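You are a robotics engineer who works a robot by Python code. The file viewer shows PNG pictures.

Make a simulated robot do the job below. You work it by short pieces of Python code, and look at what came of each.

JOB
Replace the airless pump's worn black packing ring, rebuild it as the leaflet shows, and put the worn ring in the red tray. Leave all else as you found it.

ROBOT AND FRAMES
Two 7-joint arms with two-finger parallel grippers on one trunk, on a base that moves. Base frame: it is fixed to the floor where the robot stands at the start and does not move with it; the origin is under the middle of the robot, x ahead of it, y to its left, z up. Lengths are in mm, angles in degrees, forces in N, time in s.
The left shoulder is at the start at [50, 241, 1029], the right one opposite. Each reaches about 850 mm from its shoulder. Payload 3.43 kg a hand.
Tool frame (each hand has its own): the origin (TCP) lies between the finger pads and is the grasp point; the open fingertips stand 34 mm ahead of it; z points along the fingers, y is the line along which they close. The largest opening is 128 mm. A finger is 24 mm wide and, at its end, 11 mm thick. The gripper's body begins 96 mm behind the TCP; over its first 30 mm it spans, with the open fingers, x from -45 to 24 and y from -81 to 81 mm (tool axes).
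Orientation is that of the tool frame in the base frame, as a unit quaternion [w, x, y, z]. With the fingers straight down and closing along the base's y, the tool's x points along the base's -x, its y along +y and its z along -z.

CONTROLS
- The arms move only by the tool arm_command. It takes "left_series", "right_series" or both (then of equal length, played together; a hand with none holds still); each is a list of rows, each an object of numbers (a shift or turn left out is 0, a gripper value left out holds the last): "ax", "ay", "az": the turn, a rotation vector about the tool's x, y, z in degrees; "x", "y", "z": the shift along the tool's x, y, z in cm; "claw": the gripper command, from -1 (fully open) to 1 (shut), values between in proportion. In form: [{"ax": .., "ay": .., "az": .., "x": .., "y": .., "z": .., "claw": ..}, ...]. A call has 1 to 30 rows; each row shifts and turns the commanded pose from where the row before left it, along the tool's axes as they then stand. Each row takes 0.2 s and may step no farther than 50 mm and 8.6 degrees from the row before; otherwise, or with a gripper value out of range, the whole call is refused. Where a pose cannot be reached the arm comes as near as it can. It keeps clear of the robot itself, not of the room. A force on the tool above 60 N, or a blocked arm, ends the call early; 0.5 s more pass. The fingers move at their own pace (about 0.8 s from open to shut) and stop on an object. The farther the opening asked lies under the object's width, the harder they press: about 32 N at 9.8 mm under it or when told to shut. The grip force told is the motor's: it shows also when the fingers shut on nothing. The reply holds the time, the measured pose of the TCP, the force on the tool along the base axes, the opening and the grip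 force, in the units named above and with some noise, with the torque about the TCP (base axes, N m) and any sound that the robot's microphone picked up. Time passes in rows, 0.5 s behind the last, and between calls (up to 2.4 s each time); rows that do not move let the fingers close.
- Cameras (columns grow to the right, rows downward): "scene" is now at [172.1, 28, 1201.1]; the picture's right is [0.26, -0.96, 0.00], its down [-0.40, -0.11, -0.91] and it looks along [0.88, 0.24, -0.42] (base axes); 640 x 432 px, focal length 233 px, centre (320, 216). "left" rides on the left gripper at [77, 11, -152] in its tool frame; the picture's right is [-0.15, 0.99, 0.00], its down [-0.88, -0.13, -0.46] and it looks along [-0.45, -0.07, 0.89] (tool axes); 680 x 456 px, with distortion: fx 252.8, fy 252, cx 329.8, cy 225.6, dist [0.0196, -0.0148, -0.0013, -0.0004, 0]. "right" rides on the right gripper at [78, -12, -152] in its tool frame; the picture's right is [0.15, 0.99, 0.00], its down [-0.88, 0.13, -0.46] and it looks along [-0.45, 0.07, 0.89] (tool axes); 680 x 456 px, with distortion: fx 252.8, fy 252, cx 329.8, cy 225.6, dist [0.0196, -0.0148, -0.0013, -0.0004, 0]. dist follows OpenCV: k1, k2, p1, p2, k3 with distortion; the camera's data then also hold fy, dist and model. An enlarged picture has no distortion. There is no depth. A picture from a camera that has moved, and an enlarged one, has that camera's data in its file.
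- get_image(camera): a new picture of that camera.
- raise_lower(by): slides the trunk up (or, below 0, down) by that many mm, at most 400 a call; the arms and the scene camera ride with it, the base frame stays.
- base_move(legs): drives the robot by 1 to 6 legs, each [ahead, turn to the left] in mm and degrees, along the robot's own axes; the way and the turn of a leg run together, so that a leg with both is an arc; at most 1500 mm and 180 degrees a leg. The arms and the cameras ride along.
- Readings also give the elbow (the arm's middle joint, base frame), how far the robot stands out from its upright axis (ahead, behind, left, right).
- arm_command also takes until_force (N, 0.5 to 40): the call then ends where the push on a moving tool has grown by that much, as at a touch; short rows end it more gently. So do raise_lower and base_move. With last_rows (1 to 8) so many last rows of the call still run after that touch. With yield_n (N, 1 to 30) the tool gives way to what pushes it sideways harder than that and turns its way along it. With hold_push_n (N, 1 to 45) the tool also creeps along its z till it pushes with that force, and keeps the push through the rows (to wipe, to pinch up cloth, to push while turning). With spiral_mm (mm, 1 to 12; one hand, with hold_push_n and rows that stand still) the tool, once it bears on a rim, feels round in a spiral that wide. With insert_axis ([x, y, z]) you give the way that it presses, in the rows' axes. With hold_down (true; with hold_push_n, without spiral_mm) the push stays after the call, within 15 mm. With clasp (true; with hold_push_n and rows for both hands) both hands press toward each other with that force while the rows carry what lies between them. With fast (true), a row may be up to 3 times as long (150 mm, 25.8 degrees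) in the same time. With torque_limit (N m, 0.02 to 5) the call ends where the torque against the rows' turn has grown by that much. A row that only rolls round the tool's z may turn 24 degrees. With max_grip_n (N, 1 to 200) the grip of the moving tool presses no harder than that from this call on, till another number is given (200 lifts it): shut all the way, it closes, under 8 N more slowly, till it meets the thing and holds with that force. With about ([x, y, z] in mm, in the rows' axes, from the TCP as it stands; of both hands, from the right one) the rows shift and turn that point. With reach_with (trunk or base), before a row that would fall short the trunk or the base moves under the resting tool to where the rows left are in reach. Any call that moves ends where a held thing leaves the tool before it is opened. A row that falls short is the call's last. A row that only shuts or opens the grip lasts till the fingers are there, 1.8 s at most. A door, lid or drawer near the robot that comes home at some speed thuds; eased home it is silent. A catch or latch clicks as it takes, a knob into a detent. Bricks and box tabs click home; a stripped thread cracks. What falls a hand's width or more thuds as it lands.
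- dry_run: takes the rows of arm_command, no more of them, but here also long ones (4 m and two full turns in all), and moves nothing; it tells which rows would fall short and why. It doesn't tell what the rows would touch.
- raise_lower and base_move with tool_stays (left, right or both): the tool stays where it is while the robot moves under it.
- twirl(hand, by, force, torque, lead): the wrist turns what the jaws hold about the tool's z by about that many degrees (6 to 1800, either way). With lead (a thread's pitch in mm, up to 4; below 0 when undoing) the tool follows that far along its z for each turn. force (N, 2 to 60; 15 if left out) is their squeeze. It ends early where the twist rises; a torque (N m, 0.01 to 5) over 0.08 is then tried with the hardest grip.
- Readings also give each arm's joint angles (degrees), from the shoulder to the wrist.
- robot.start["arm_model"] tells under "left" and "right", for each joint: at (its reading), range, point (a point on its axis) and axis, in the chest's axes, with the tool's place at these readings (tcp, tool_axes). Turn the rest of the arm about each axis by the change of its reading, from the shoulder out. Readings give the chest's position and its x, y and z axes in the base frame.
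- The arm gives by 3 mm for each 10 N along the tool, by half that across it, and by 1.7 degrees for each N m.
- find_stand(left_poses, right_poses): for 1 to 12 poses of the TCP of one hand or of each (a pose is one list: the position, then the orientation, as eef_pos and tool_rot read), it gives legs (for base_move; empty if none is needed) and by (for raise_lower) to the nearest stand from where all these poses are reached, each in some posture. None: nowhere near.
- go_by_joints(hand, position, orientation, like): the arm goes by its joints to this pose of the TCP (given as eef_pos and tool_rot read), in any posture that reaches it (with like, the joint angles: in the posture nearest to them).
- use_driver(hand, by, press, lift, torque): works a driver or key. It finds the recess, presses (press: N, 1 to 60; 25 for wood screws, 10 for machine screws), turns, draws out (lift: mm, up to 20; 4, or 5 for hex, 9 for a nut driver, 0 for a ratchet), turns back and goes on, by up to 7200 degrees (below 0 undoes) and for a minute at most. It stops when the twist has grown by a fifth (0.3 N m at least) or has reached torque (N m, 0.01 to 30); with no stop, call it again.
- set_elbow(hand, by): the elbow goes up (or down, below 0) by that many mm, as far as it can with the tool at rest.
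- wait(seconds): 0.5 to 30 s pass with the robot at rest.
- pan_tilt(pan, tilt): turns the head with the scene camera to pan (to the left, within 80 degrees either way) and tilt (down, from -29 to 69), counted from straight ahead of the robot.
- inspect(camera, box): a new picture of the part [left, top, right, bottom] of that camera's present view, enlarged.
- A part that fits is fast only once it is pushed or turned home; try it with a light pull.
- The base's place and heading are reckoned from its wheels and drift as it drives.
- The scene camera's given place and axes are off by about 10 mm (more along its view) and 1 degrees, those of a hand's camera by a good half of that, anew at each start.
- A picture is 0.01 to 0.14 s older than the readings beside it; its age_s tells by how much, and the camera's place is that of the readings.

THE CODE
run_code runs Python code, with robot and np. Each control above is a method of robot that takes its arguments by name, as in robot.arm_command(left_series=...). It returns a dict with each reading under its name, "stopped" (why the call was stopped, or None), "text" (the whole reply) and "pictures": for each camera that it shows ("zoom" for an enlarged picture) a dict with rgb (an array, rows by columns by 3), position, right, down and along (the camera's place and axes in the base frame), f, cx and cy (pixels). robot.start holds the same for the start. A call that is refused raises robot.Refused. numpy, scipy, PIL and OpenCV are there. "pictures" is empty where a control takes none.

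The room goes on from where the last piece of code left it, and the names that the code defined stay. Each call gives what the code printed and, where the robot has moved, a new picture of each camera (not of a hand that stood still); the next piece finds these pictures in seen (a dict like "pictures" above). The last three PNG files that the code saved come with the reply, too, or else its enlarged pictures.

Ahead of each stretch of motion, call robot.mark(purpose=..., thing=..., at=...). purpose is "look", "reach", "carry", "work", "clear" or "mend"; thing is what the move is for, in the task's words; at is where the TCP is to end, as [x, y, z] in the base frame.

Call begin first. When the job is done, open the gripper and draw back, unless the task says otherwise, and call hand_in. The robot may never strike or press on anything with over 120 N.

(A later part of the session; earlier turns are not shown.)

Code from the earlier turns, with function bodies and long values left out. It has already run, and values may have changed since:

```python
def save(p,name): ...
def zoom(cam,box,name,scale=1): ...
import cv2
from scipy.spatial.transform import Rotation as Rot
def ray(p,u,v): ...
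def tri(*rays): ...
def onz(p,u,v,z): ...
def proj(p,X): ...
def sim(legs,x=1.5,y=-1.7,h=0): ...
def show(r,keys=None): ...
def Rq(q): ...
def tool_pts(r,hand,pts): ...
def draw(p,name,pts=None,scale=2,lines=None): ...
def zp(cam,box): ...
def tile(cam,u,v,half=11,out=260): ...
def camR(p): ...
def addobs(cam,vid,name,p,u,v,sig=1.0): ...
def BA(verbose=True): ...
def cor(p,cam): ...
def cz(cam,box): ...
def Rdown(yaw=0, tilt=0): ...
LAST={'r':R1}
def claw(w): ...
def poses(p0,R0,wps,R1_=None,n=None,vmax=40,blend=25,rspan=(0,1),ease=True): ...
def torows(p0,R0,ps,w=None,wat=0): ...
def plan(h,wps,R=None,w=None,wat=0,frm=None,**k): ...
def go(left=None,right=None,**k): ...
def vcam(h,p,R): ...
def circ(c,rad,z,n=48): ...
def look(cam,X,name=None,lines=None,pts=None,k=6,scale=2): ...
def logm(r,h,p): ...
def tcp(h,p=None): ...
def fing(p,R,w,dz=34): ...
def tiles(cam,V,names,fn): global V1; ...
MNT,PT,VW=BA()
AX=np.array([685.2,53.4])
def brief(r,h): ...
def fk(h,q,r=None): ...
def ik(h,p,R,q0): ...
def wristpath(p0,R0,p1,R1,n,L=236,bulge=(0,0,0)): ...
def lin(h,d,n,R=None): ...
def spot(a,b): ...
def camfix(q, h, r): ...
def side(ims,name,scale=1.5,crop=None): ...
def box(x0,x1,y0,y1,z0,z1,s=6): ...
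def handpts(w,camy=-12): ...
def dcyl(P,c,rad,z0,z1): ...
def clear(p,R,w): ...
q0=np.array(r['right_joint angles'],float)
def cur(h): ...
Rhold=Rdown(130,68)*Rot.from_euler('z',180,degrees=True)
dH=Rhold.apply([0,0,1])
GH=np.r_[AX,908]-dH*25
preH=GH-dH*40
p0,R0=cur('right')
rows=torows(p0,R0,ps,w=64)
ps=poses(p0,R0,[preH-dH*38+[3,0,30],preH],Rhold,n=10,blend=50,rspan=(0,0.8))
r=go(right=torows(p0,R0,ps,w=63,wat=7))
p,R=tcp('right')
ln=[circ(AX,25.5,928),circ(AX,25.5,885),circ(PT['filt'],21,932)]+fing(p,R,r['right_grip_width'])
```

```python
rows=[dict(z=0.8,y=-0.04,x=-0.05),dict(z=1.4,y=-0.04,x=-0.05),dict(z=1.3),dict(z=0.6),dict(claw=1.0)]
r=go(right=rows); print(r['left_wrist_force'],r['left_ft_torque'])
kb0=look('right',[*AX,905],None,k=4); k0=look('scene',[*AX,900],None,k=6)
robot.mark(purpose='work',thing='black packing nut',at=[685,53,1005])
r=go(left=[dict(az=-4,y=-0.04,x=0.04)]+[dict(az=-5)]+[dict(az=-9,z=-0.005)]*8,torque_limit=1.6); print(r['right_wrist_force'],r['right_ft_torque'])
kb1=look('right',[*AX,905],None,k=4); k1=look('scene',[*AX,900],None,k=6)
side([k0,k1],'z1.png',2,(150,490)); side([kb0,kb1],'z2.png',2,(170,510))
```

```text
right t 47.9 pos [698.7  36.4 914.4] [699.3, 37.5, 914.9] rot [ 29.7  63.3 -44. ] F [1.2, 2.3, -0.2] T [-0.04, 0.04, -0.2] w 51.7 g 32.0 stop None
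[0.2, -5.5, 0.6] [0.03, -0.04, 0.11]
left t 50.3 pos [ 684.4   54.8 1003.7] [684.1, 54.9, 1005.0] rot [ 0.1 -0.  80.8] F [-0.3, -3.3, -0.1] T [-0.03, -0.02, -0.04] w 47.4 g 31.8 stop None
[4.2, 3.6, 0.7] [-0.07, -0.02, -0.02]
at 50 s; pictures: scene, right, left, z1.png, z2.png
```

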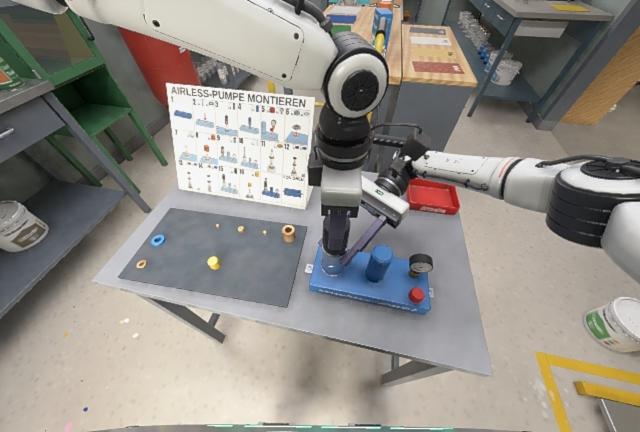

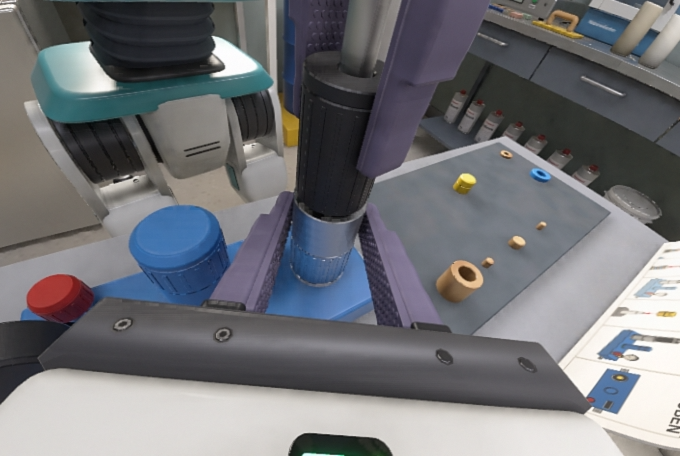

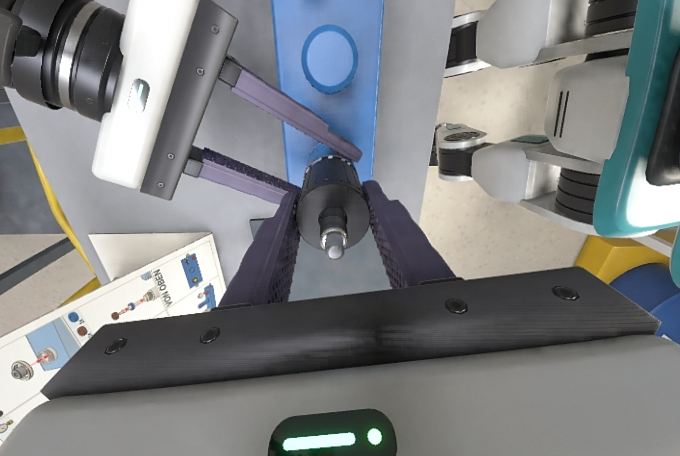

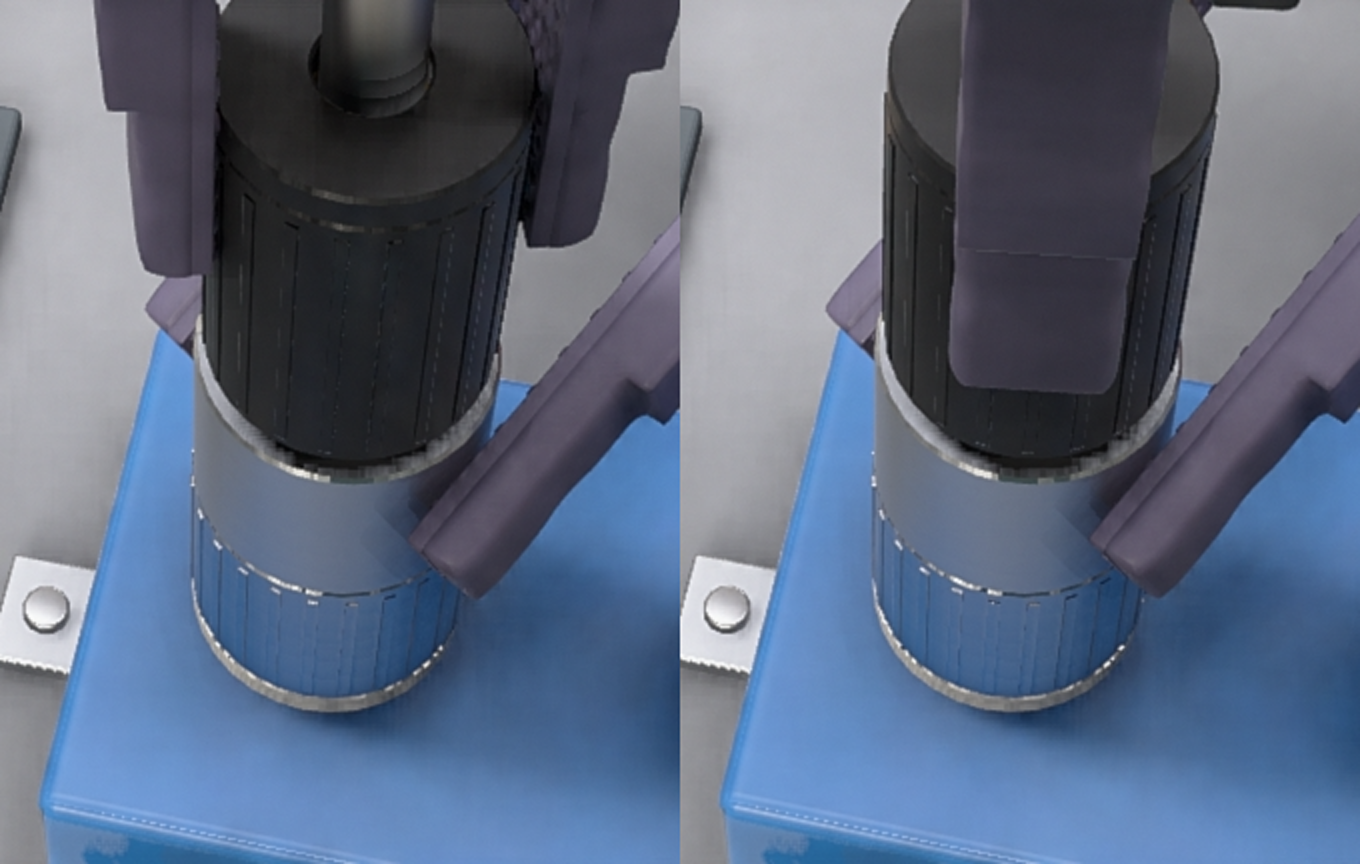

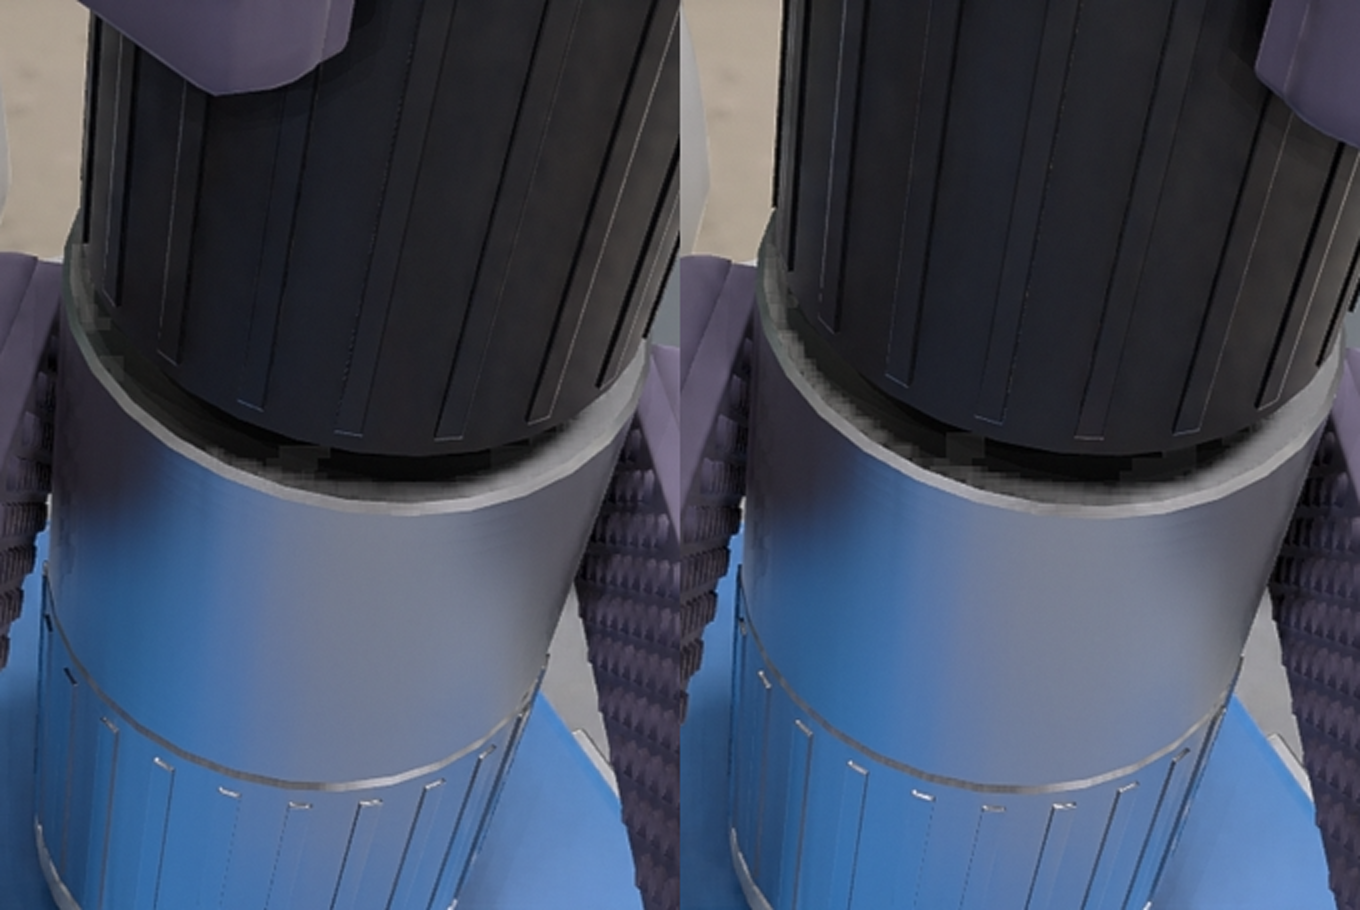

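```python
r=robot.twirl(hand='left',by=-1080,force=20,lead=-2); LAST['r']=r; print(r['text']); brief(r,'left')
kb2=look('right',[*AX,915],None,k=4); k2=look('scene',[*AX,900],None,k=6)
side([k1,k2],'z1.png',2,(150,490)); side([kb1,kb2],'z2.png',2,(170,510))
```

```text
t: 120.5
left_eef_pos: [684.9, 53.7, 1011.0]
left_tool_rot: [-0.004, -0.657, 0.754, -0.004]
left_wrist_force: [-0.8, -0.8, -0.1]
left_mean force: [-0.05, -0.14, 0.03]
left_ft_torque: [0.0, -0.03, -0.01]
left_grip_width: 72.0
left_grasp_force: 0.1
left_joint angles: [71.8, 5.8, -65.8, 95.0, 72.6, -112.0, 169.4]
left_elbow: [653.1, 335.5, 1135.4]
right_eef_pos: [699.4, 37.7, 914.9]
right_tool_rot: [-0.505, 0.35, 0.752, 0.236]
right_wrist_force: [0.6, 0.3, 0.7]
right_mean force: [-0.16, -0.09, 0.32]
right_ft_torque: [-0.07, -0.05, 0.03]
right_grip_width: 51.7
right_grasp_force: 31.9
right_joint angles: [73.9, 17.1, -106.8, 47.0, -23.0, 92.1, -119.6]
right_elbow: [586.6, -227.5, 1135.6]
trunk travel left (down, up): [-397.0, 4.0]
robot x, y, heading: [284.0, 112.9, -5.6]
stands out: [630.0, 280.0, 313.0, 383.0]
chest position: [283.2, 115.6, 1225.6]
chest axes: [[0.9952, -0.0977, 0.0], [0.0977, 0.9952, 0.0], [0.0, 0.0, 1.0]]
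head pan, tilt: [0.1, 52.1]
fingers rolled: -910.0
strokes: 6
left t 120.5 pos [ 685.3   55.7 1011.5] [684.9, 53.7, 1011.0] rot [-0.5  0.6 82. ] F [-0.8, -0.8, -0.1] T [0.0, -0.03, -0.01] w 72.0 g 0.1 stop None
    ['fingers rolled: -910.0', 'strokes: 6']
at 121 s; pictures: scene, left, z1.png, z2.png
```

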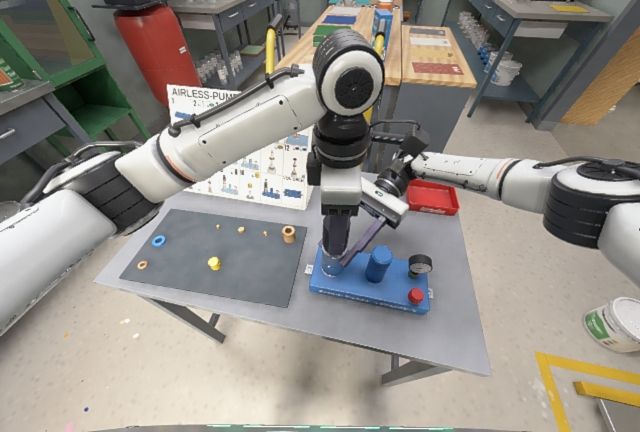

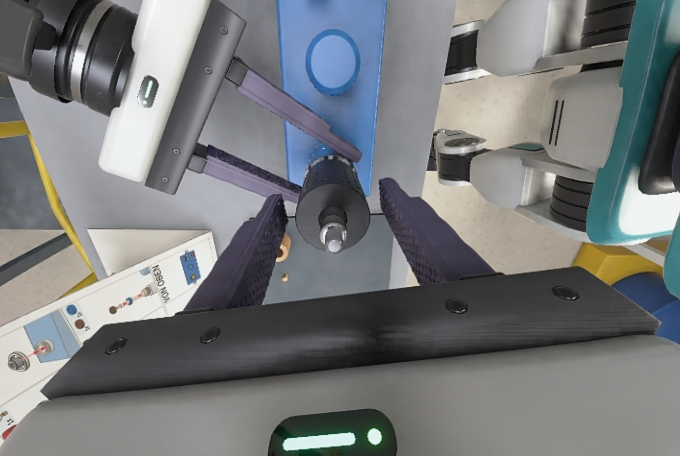

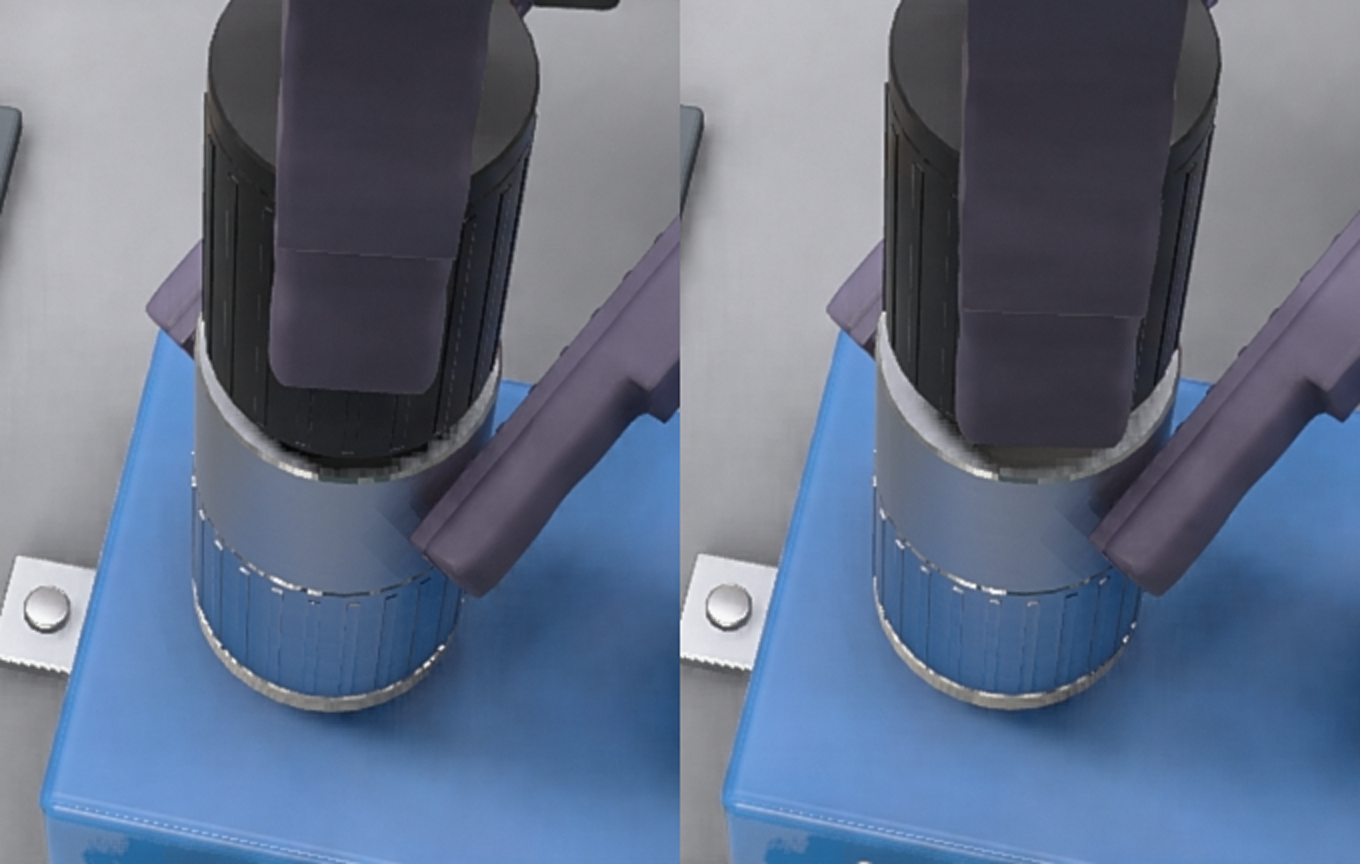

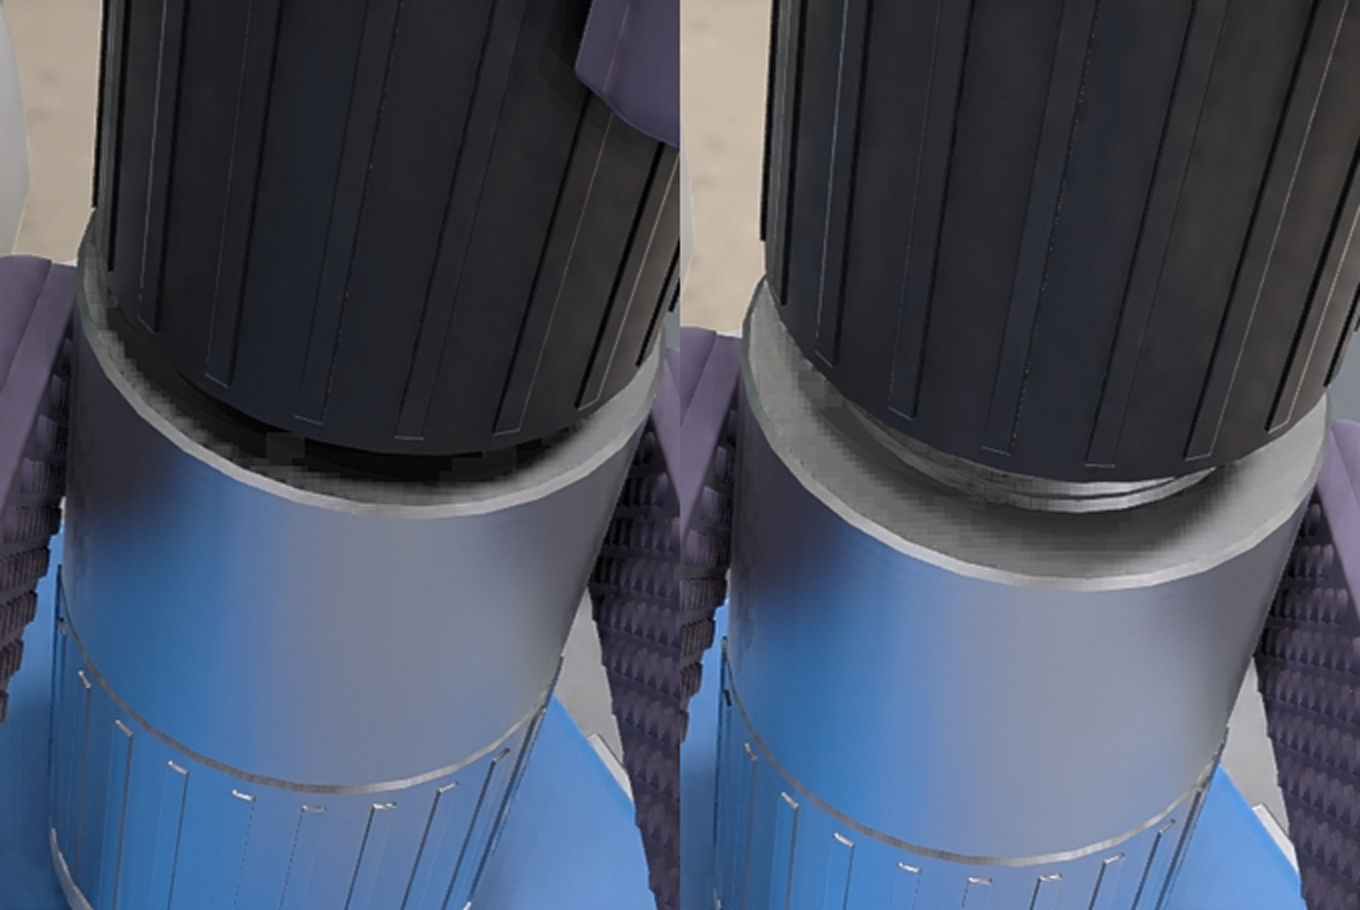

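```python
def zat(p,u,v,c,rad):
    o,d=ray(p,u,v); f=o[:2]-c; A=d[:2]@d[:2]; B=2*f@d[:2]; C=f@f-rad**2
    t=(-B-np.sqrt(max(B*B-4*A*C,0)))/2/A; return round(float(o[2]+t*d[2]),2)
for nm,p,(u,v),(u2,v2) in (('0',kb0,(410,455),(410,515)),('1',kb1,(410,454),(410,518)),('2',kb2,(410,480),(410,589))):
    print(nm,zat(p,170+u/2,v/2,AX,24.0),zat(p,170+u2/2,v2/2,AX,26))
b=look('right',[*AX,1000],'z1.png',[circ(AX,24.3,z) for z in (1005.7,1009,1012)],k=2.5)
c=look('scene',[*AX,1005],'z2.png',[circ(AX,24.3,z) for z in (1005.7,1009,1012)],k=6)
```

```text
0 931.41 926.56
1 931.53 926.14
2 936.9 926.36
at 121 s; pictures: z1.png, z2.png
```

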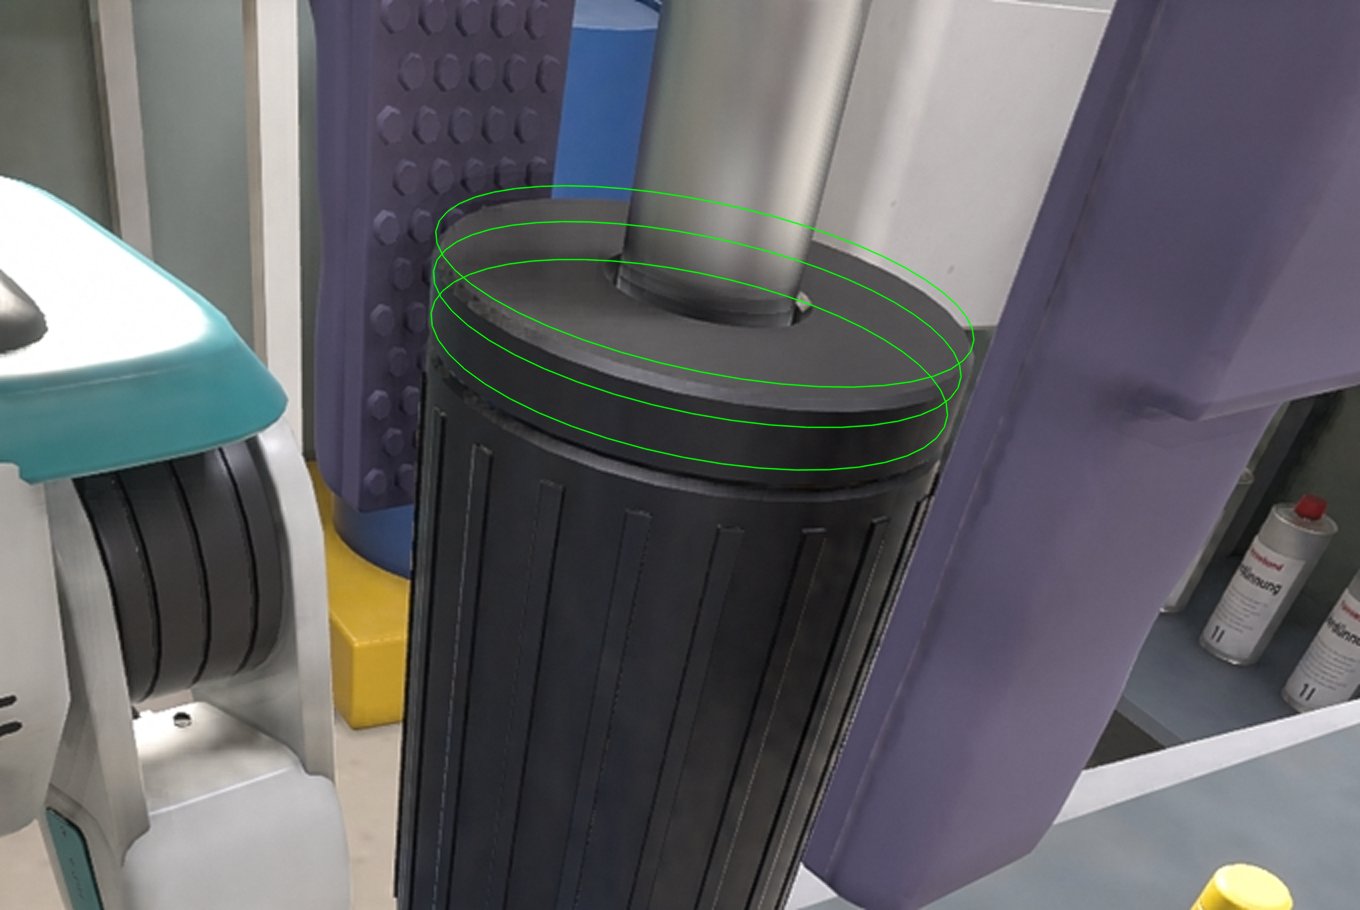

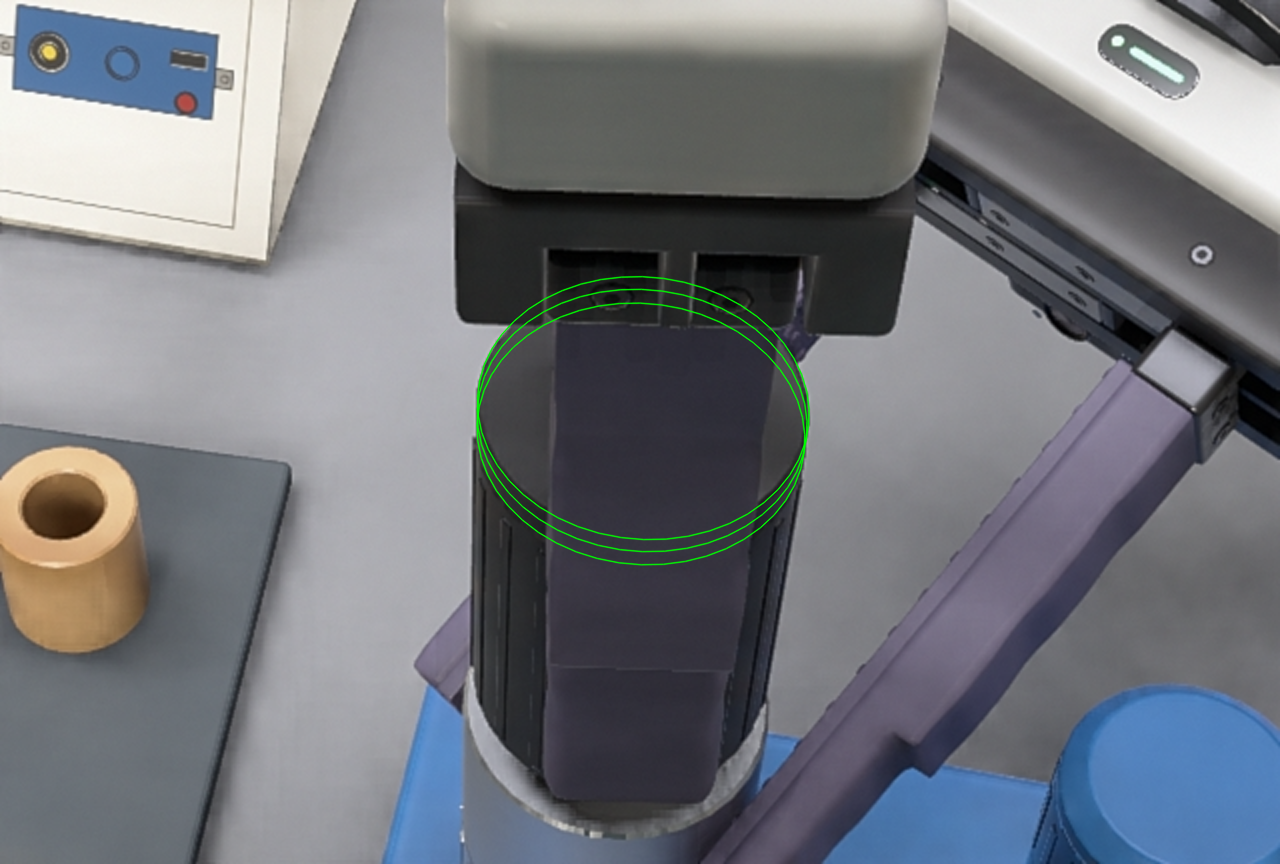

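```python
r=robot.twirl(hand='left',by=-1440,force=20,lead=-2); LAST['r']=r; brief(r,'left'); print(r['left_joint angles'],r['left_elbow'],r.get('left_mean force'))
kb3=look('right',[*AX,925],None,k=4); k3=look('scene',[*AX,900],None,k=6)
side([k2,k3],'z1.png',2,(150,490)); side([kb2,kb3],'z2.png',2,(170,510))
```

```text
left t 165.5 pos [ 683.7   55.5 1013. ] [684.3, 54.1, 1011.0] rot [  -1.3   -0.8 -115. ] F [0.4, 0.6, 0.2] T [0.01, 0.0, 0.01] w 71.2 g 0.1 stop it turns too hard, or the strokes slip, at about 0.90 N m
    ['fingers rolled: -203.0', 'strokes: 5', 'stopped: it turns too hard, or the strokes slip, at about 0.90 N m']
[81.0, 9.2, -75.7, 94.9, 82.5, -102.3, -25.7] [665.0, 352.4, 1179.7] [0.3, -0.2, -0.12]
at 166 s; pictures: scene, left, z1.png, z2.png
```

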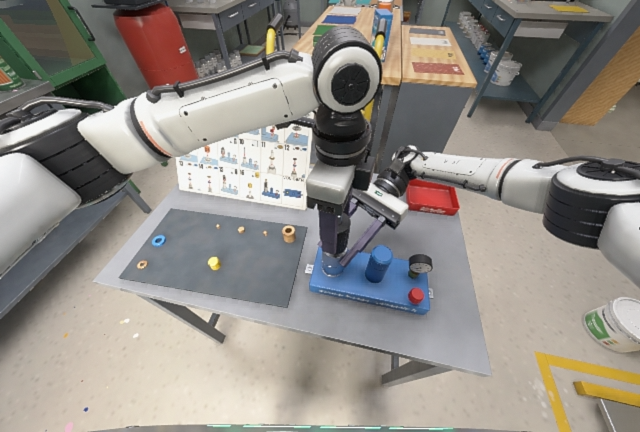

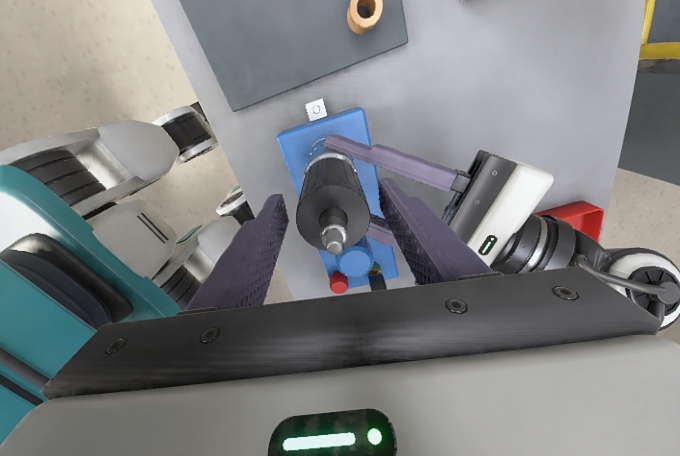

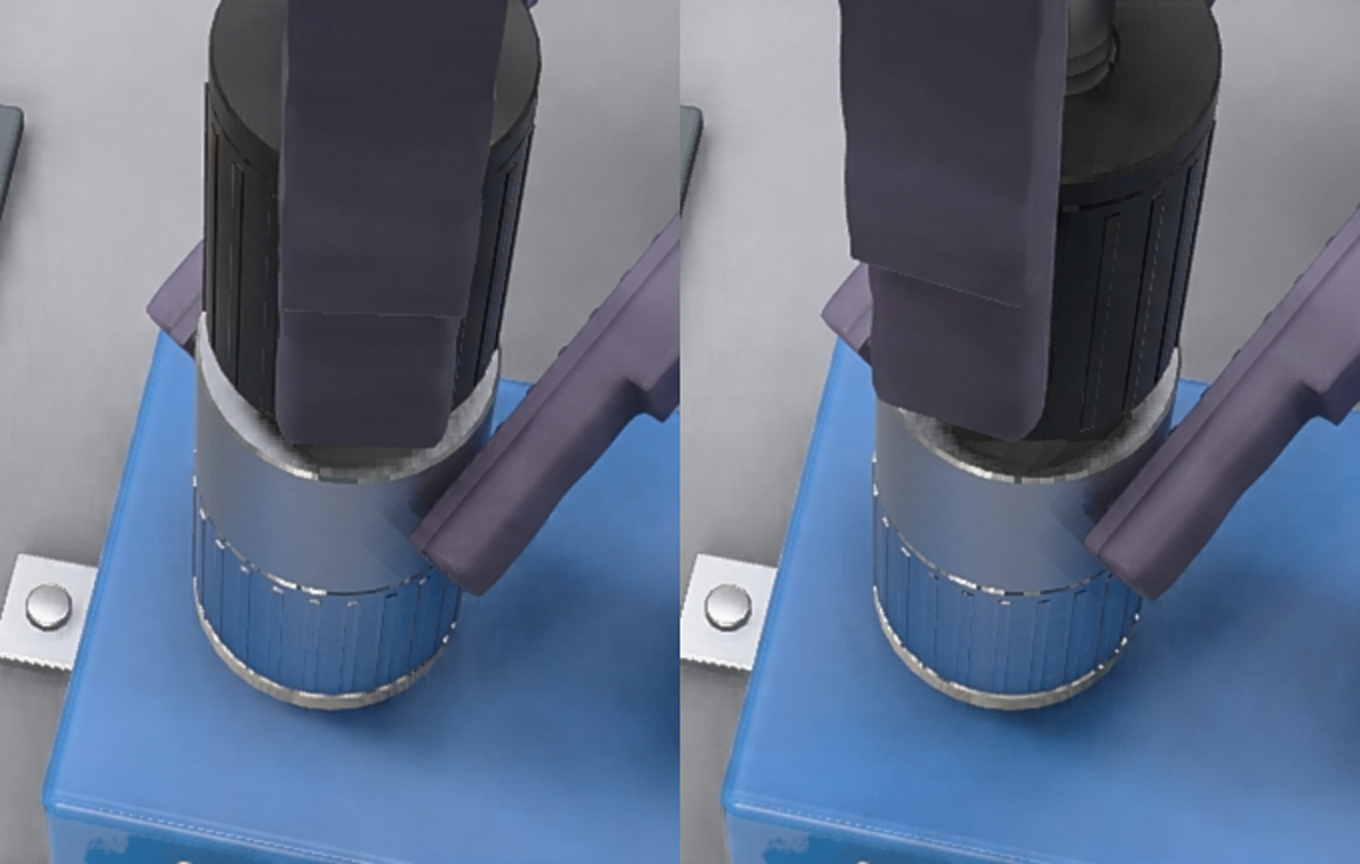

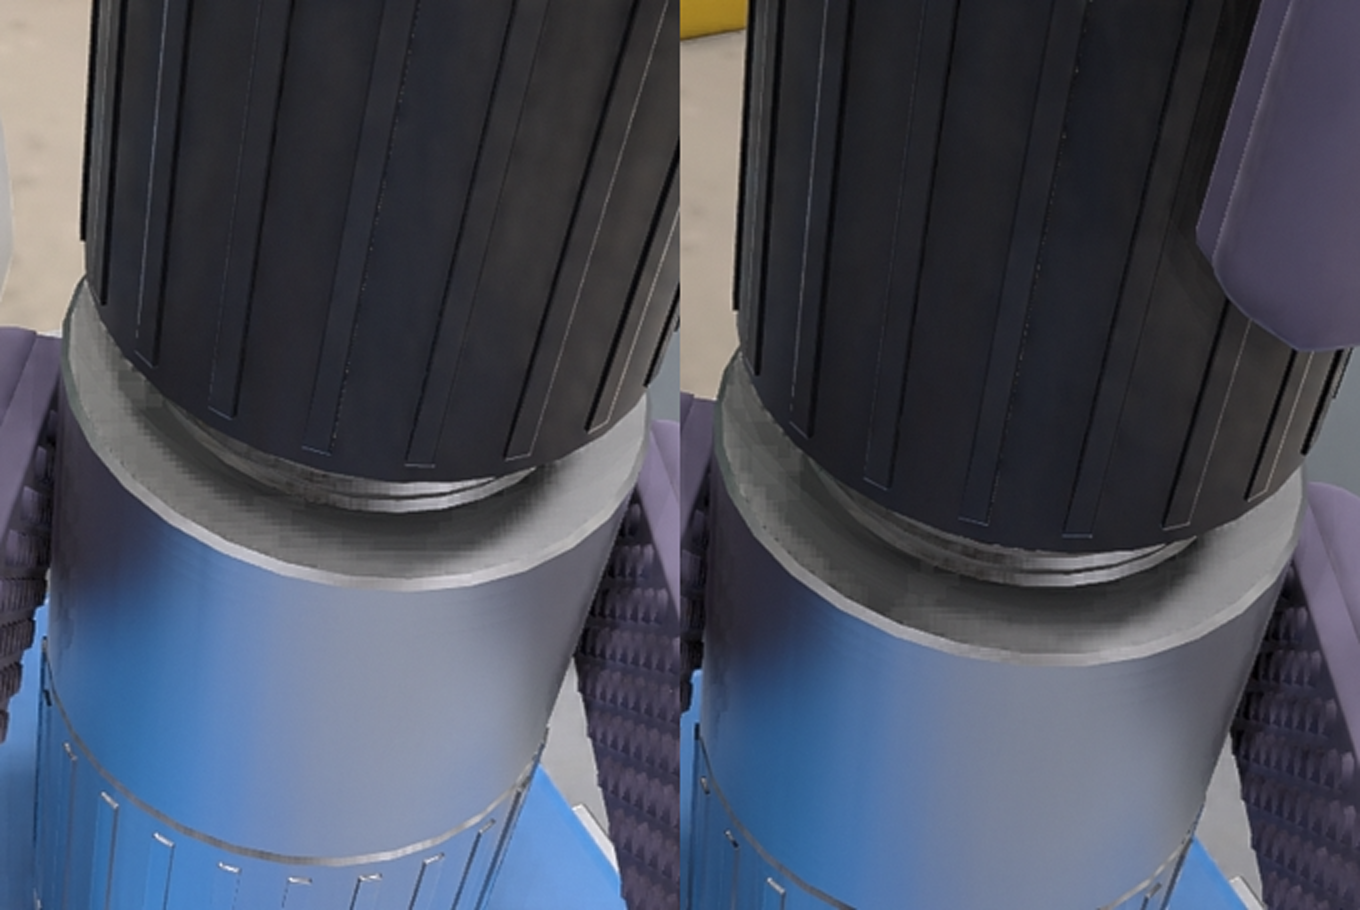

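```python
print(r['text'])
p,R=tcp('left'); print('tool z',R.apply([0,0,1]).round(4),Rq(r['left_tool_rot']).apply([0,0,1]).round(4))
ln=[circ(AX,24.3,1011.5),circ(AX,24,937.3),circ(AX,26,926.5),circ(AX,4,1046.5)]
b=look('right',[*AX,975],'z1.png',ln,k=1.8)
a=look('left',[*AX,1000],'z2.png',ln,k=3)
c=look('scene',[690,100,1170],'z3.png',None,k=2.2)
```

```text
t: 165.5
left_eef_pos: [684.3, 54.1, 1011.0]
left_tool_rot: [0.005, 0.844, 0.536, -0.009]
left_wrist_force: [0.4, 0.6, 0.2]
left_mean force: [0.3, -0.2, -0.12]
left_ft_torque: [0.01, 0.0, 0.01]
left_grip_width: 71.2
left_grasp_force: 0.1
left_joint angles: [81.0, 9.2, -75.7, 94.9, 82.5, -102.3, -25.7]
left_elbow: [665.0, 352.4, 1179.7]
right_eef_pos: [699.2, 37.0, 915.2]
right_tool_rot: [-0.507, 0.349, 0.753, 0.235]
right_wrist_force: [-1.4, 2.8, 0.4]
right_mean force: [-1.38, 2.44, 0.26]
right_ft_torque: [-0.04, -0.02, 0.09]
right_grip_width: 51.1
right_grasp_force: 31.0
right_joint angles: [73.9, 17.1, -106.8, 47.2, -22.9, 92.1, -119.5]
right_elbow: [591.2, -228.4, 1135.4]
trunk travel left (down, up): [-396.0, 5.0]
robot x, y, heading: [284.0, 112.9, -5.6]
stands out: [630.0, 280.0, 328.0, 383.0]
chest position: [283.0, 115.3, 1225.0]
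chest axes: [[0.9952, -0.0976, 0.0002], [0.0976, 0.9952, -0.0002], [-0.0001, 0.0003, 1.0]]
head pan, tilt: [0.1, 52.1]
fingers rolled: -203.0
strokes: 5
stopped: it turns too hard, or the strokes slip, at about 0.90 N m
tool z [-0.0097 -0.0203 -0.9997] [-0.0098 -0.0181 -0.9998]
at 166 s; pictures: z1.png, z2.png, z3.png
```

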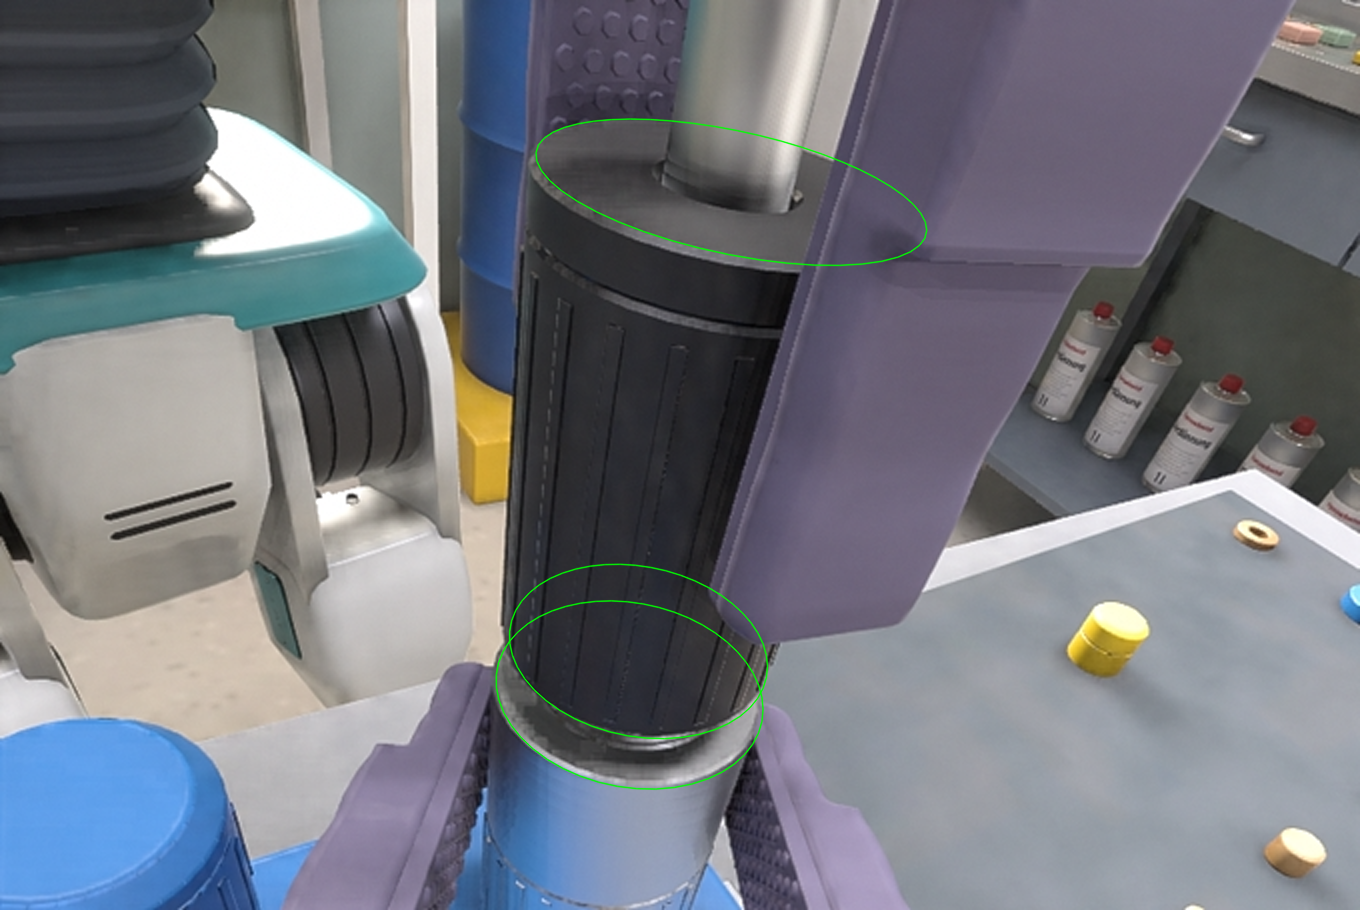

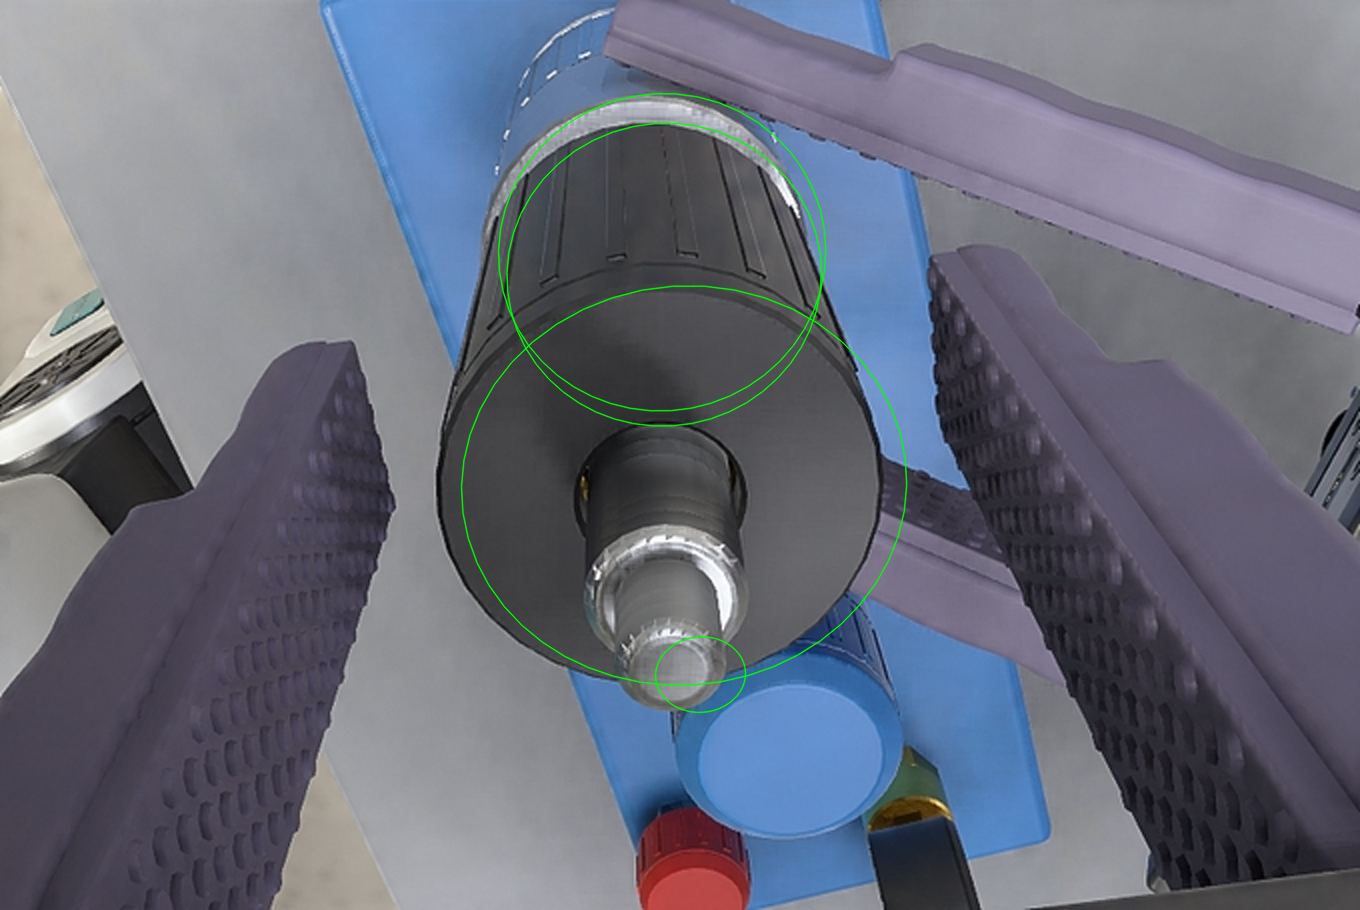

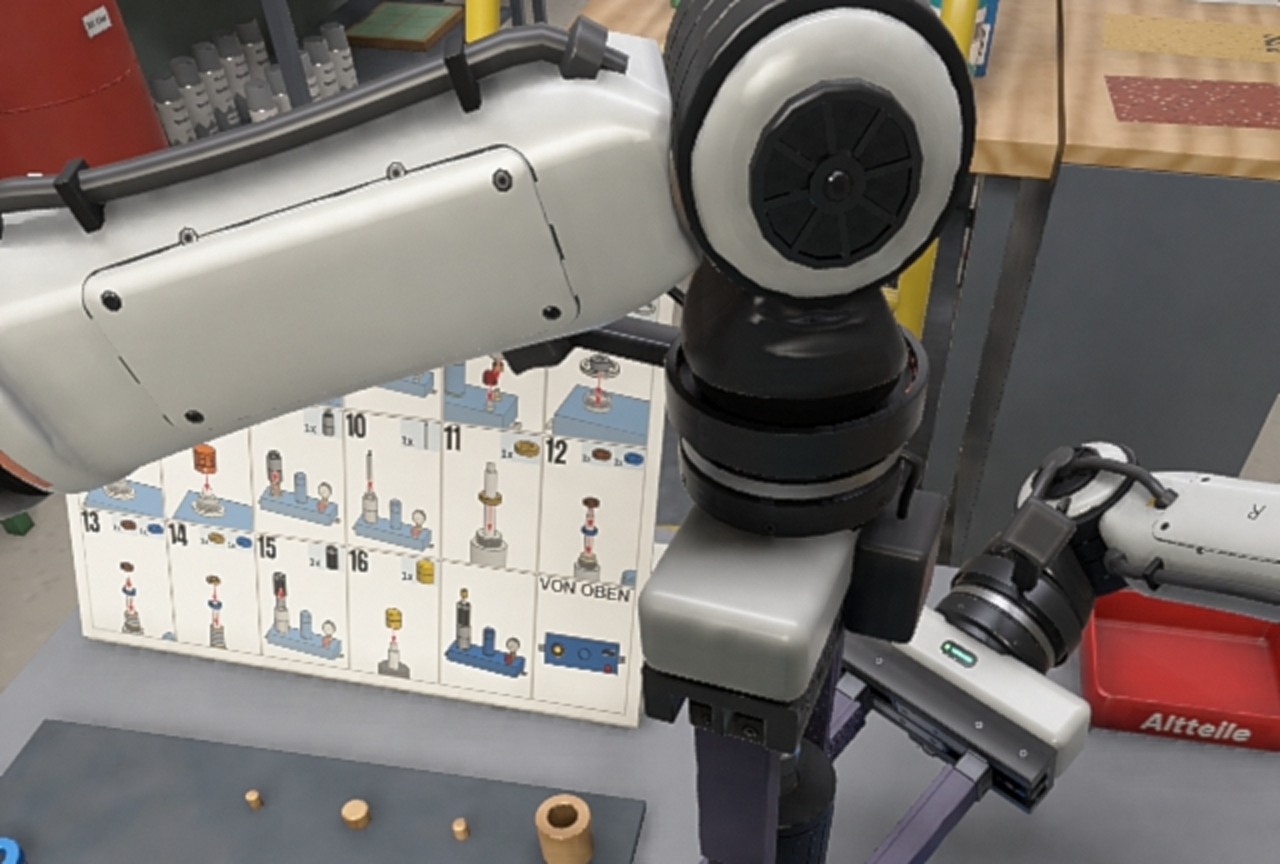

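```python
def shift(A,B,box,s=6):
    x0,y0,x1,y1=box; a=cv2.cvtColor(np.asarray(A['rgb']).astype(np.uint8),cv2.COLOR_RGB2GRAY).astype(np.float32); b=cv2.cvtColor(np.asarray(B['rgb']).astype(np.uint8),cv2.COLOR_RGB2GRAY).astype(np.float32)
    up=8; t=cv2.resize(a[y0:y1,x0:x1],None,fx=up,fy=up,interpolation=cv2.INTER_CUBIC); S_=cv2.resize(b[y0-s:y1+s,x0-s:x1+s],None,fx=up,fy=up,interpolation=cv2.INTER_CUBIC)
    m=cv2.matchTemplate(S_,t,cv2.TM_CCOEFF_NORMED); _,mx,_,l=cv2.minMaxLoc(m); return round(l[0]/up-s,2),round(l[1]/up-s,2),round(mx,2)
for nm,A,B in (('0-1',k0,k1),('1-2',k1,k2),('2-3',k2,k3)):
    print(nm,'bolt',shift(A,B,(152,280,195,330)),'seal',shift(A,B,(285,348,350,362)),'line',shift(A,B,(275,285,345,299)),'rim',shift(A,B,(290,233,350,250)),'corner',shift(A,B,(165,385,200,415)))
print(proj(k2,[[AX[0]-26,AX[1]+3,926],[AX[0]-26,AX[1]+3,927]]))
side([k2,k3],'z1.png',4,(235,400))
b=look('right',[*AX,850],'z2.png',None,k=5)
```

```text
0-1 bolt (0.38, -0.12, 0.99) seal (0.25, -0.12, 0.98) line (0.62, -0.12, 0.93) rim (0.38, 0.0, 0.9) corner (0.62, -0.12, 0.97)
1-2 bolt (0.88, -1.12, 0.99) seal (0.12, -1.12, 0.95) line (1.0, -0.25, 0.83) rim (-0.25, -0.12, 0.93) corner (1.0, -1.25, 0.95)
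2-3 bolt (-0.38, 0.12, 0.98) seal (-0.38, 0.25, 0.96) line (-0.25, -0.12, 0.88) rim (0.5, 0.12, 0.81) corner (-0.62, 0.12, 0.9)
[[324.61354941 246.06975363]
 [324.75993698 244.59059883]]
at 166 s; pictures: z1.png, z2.png
```

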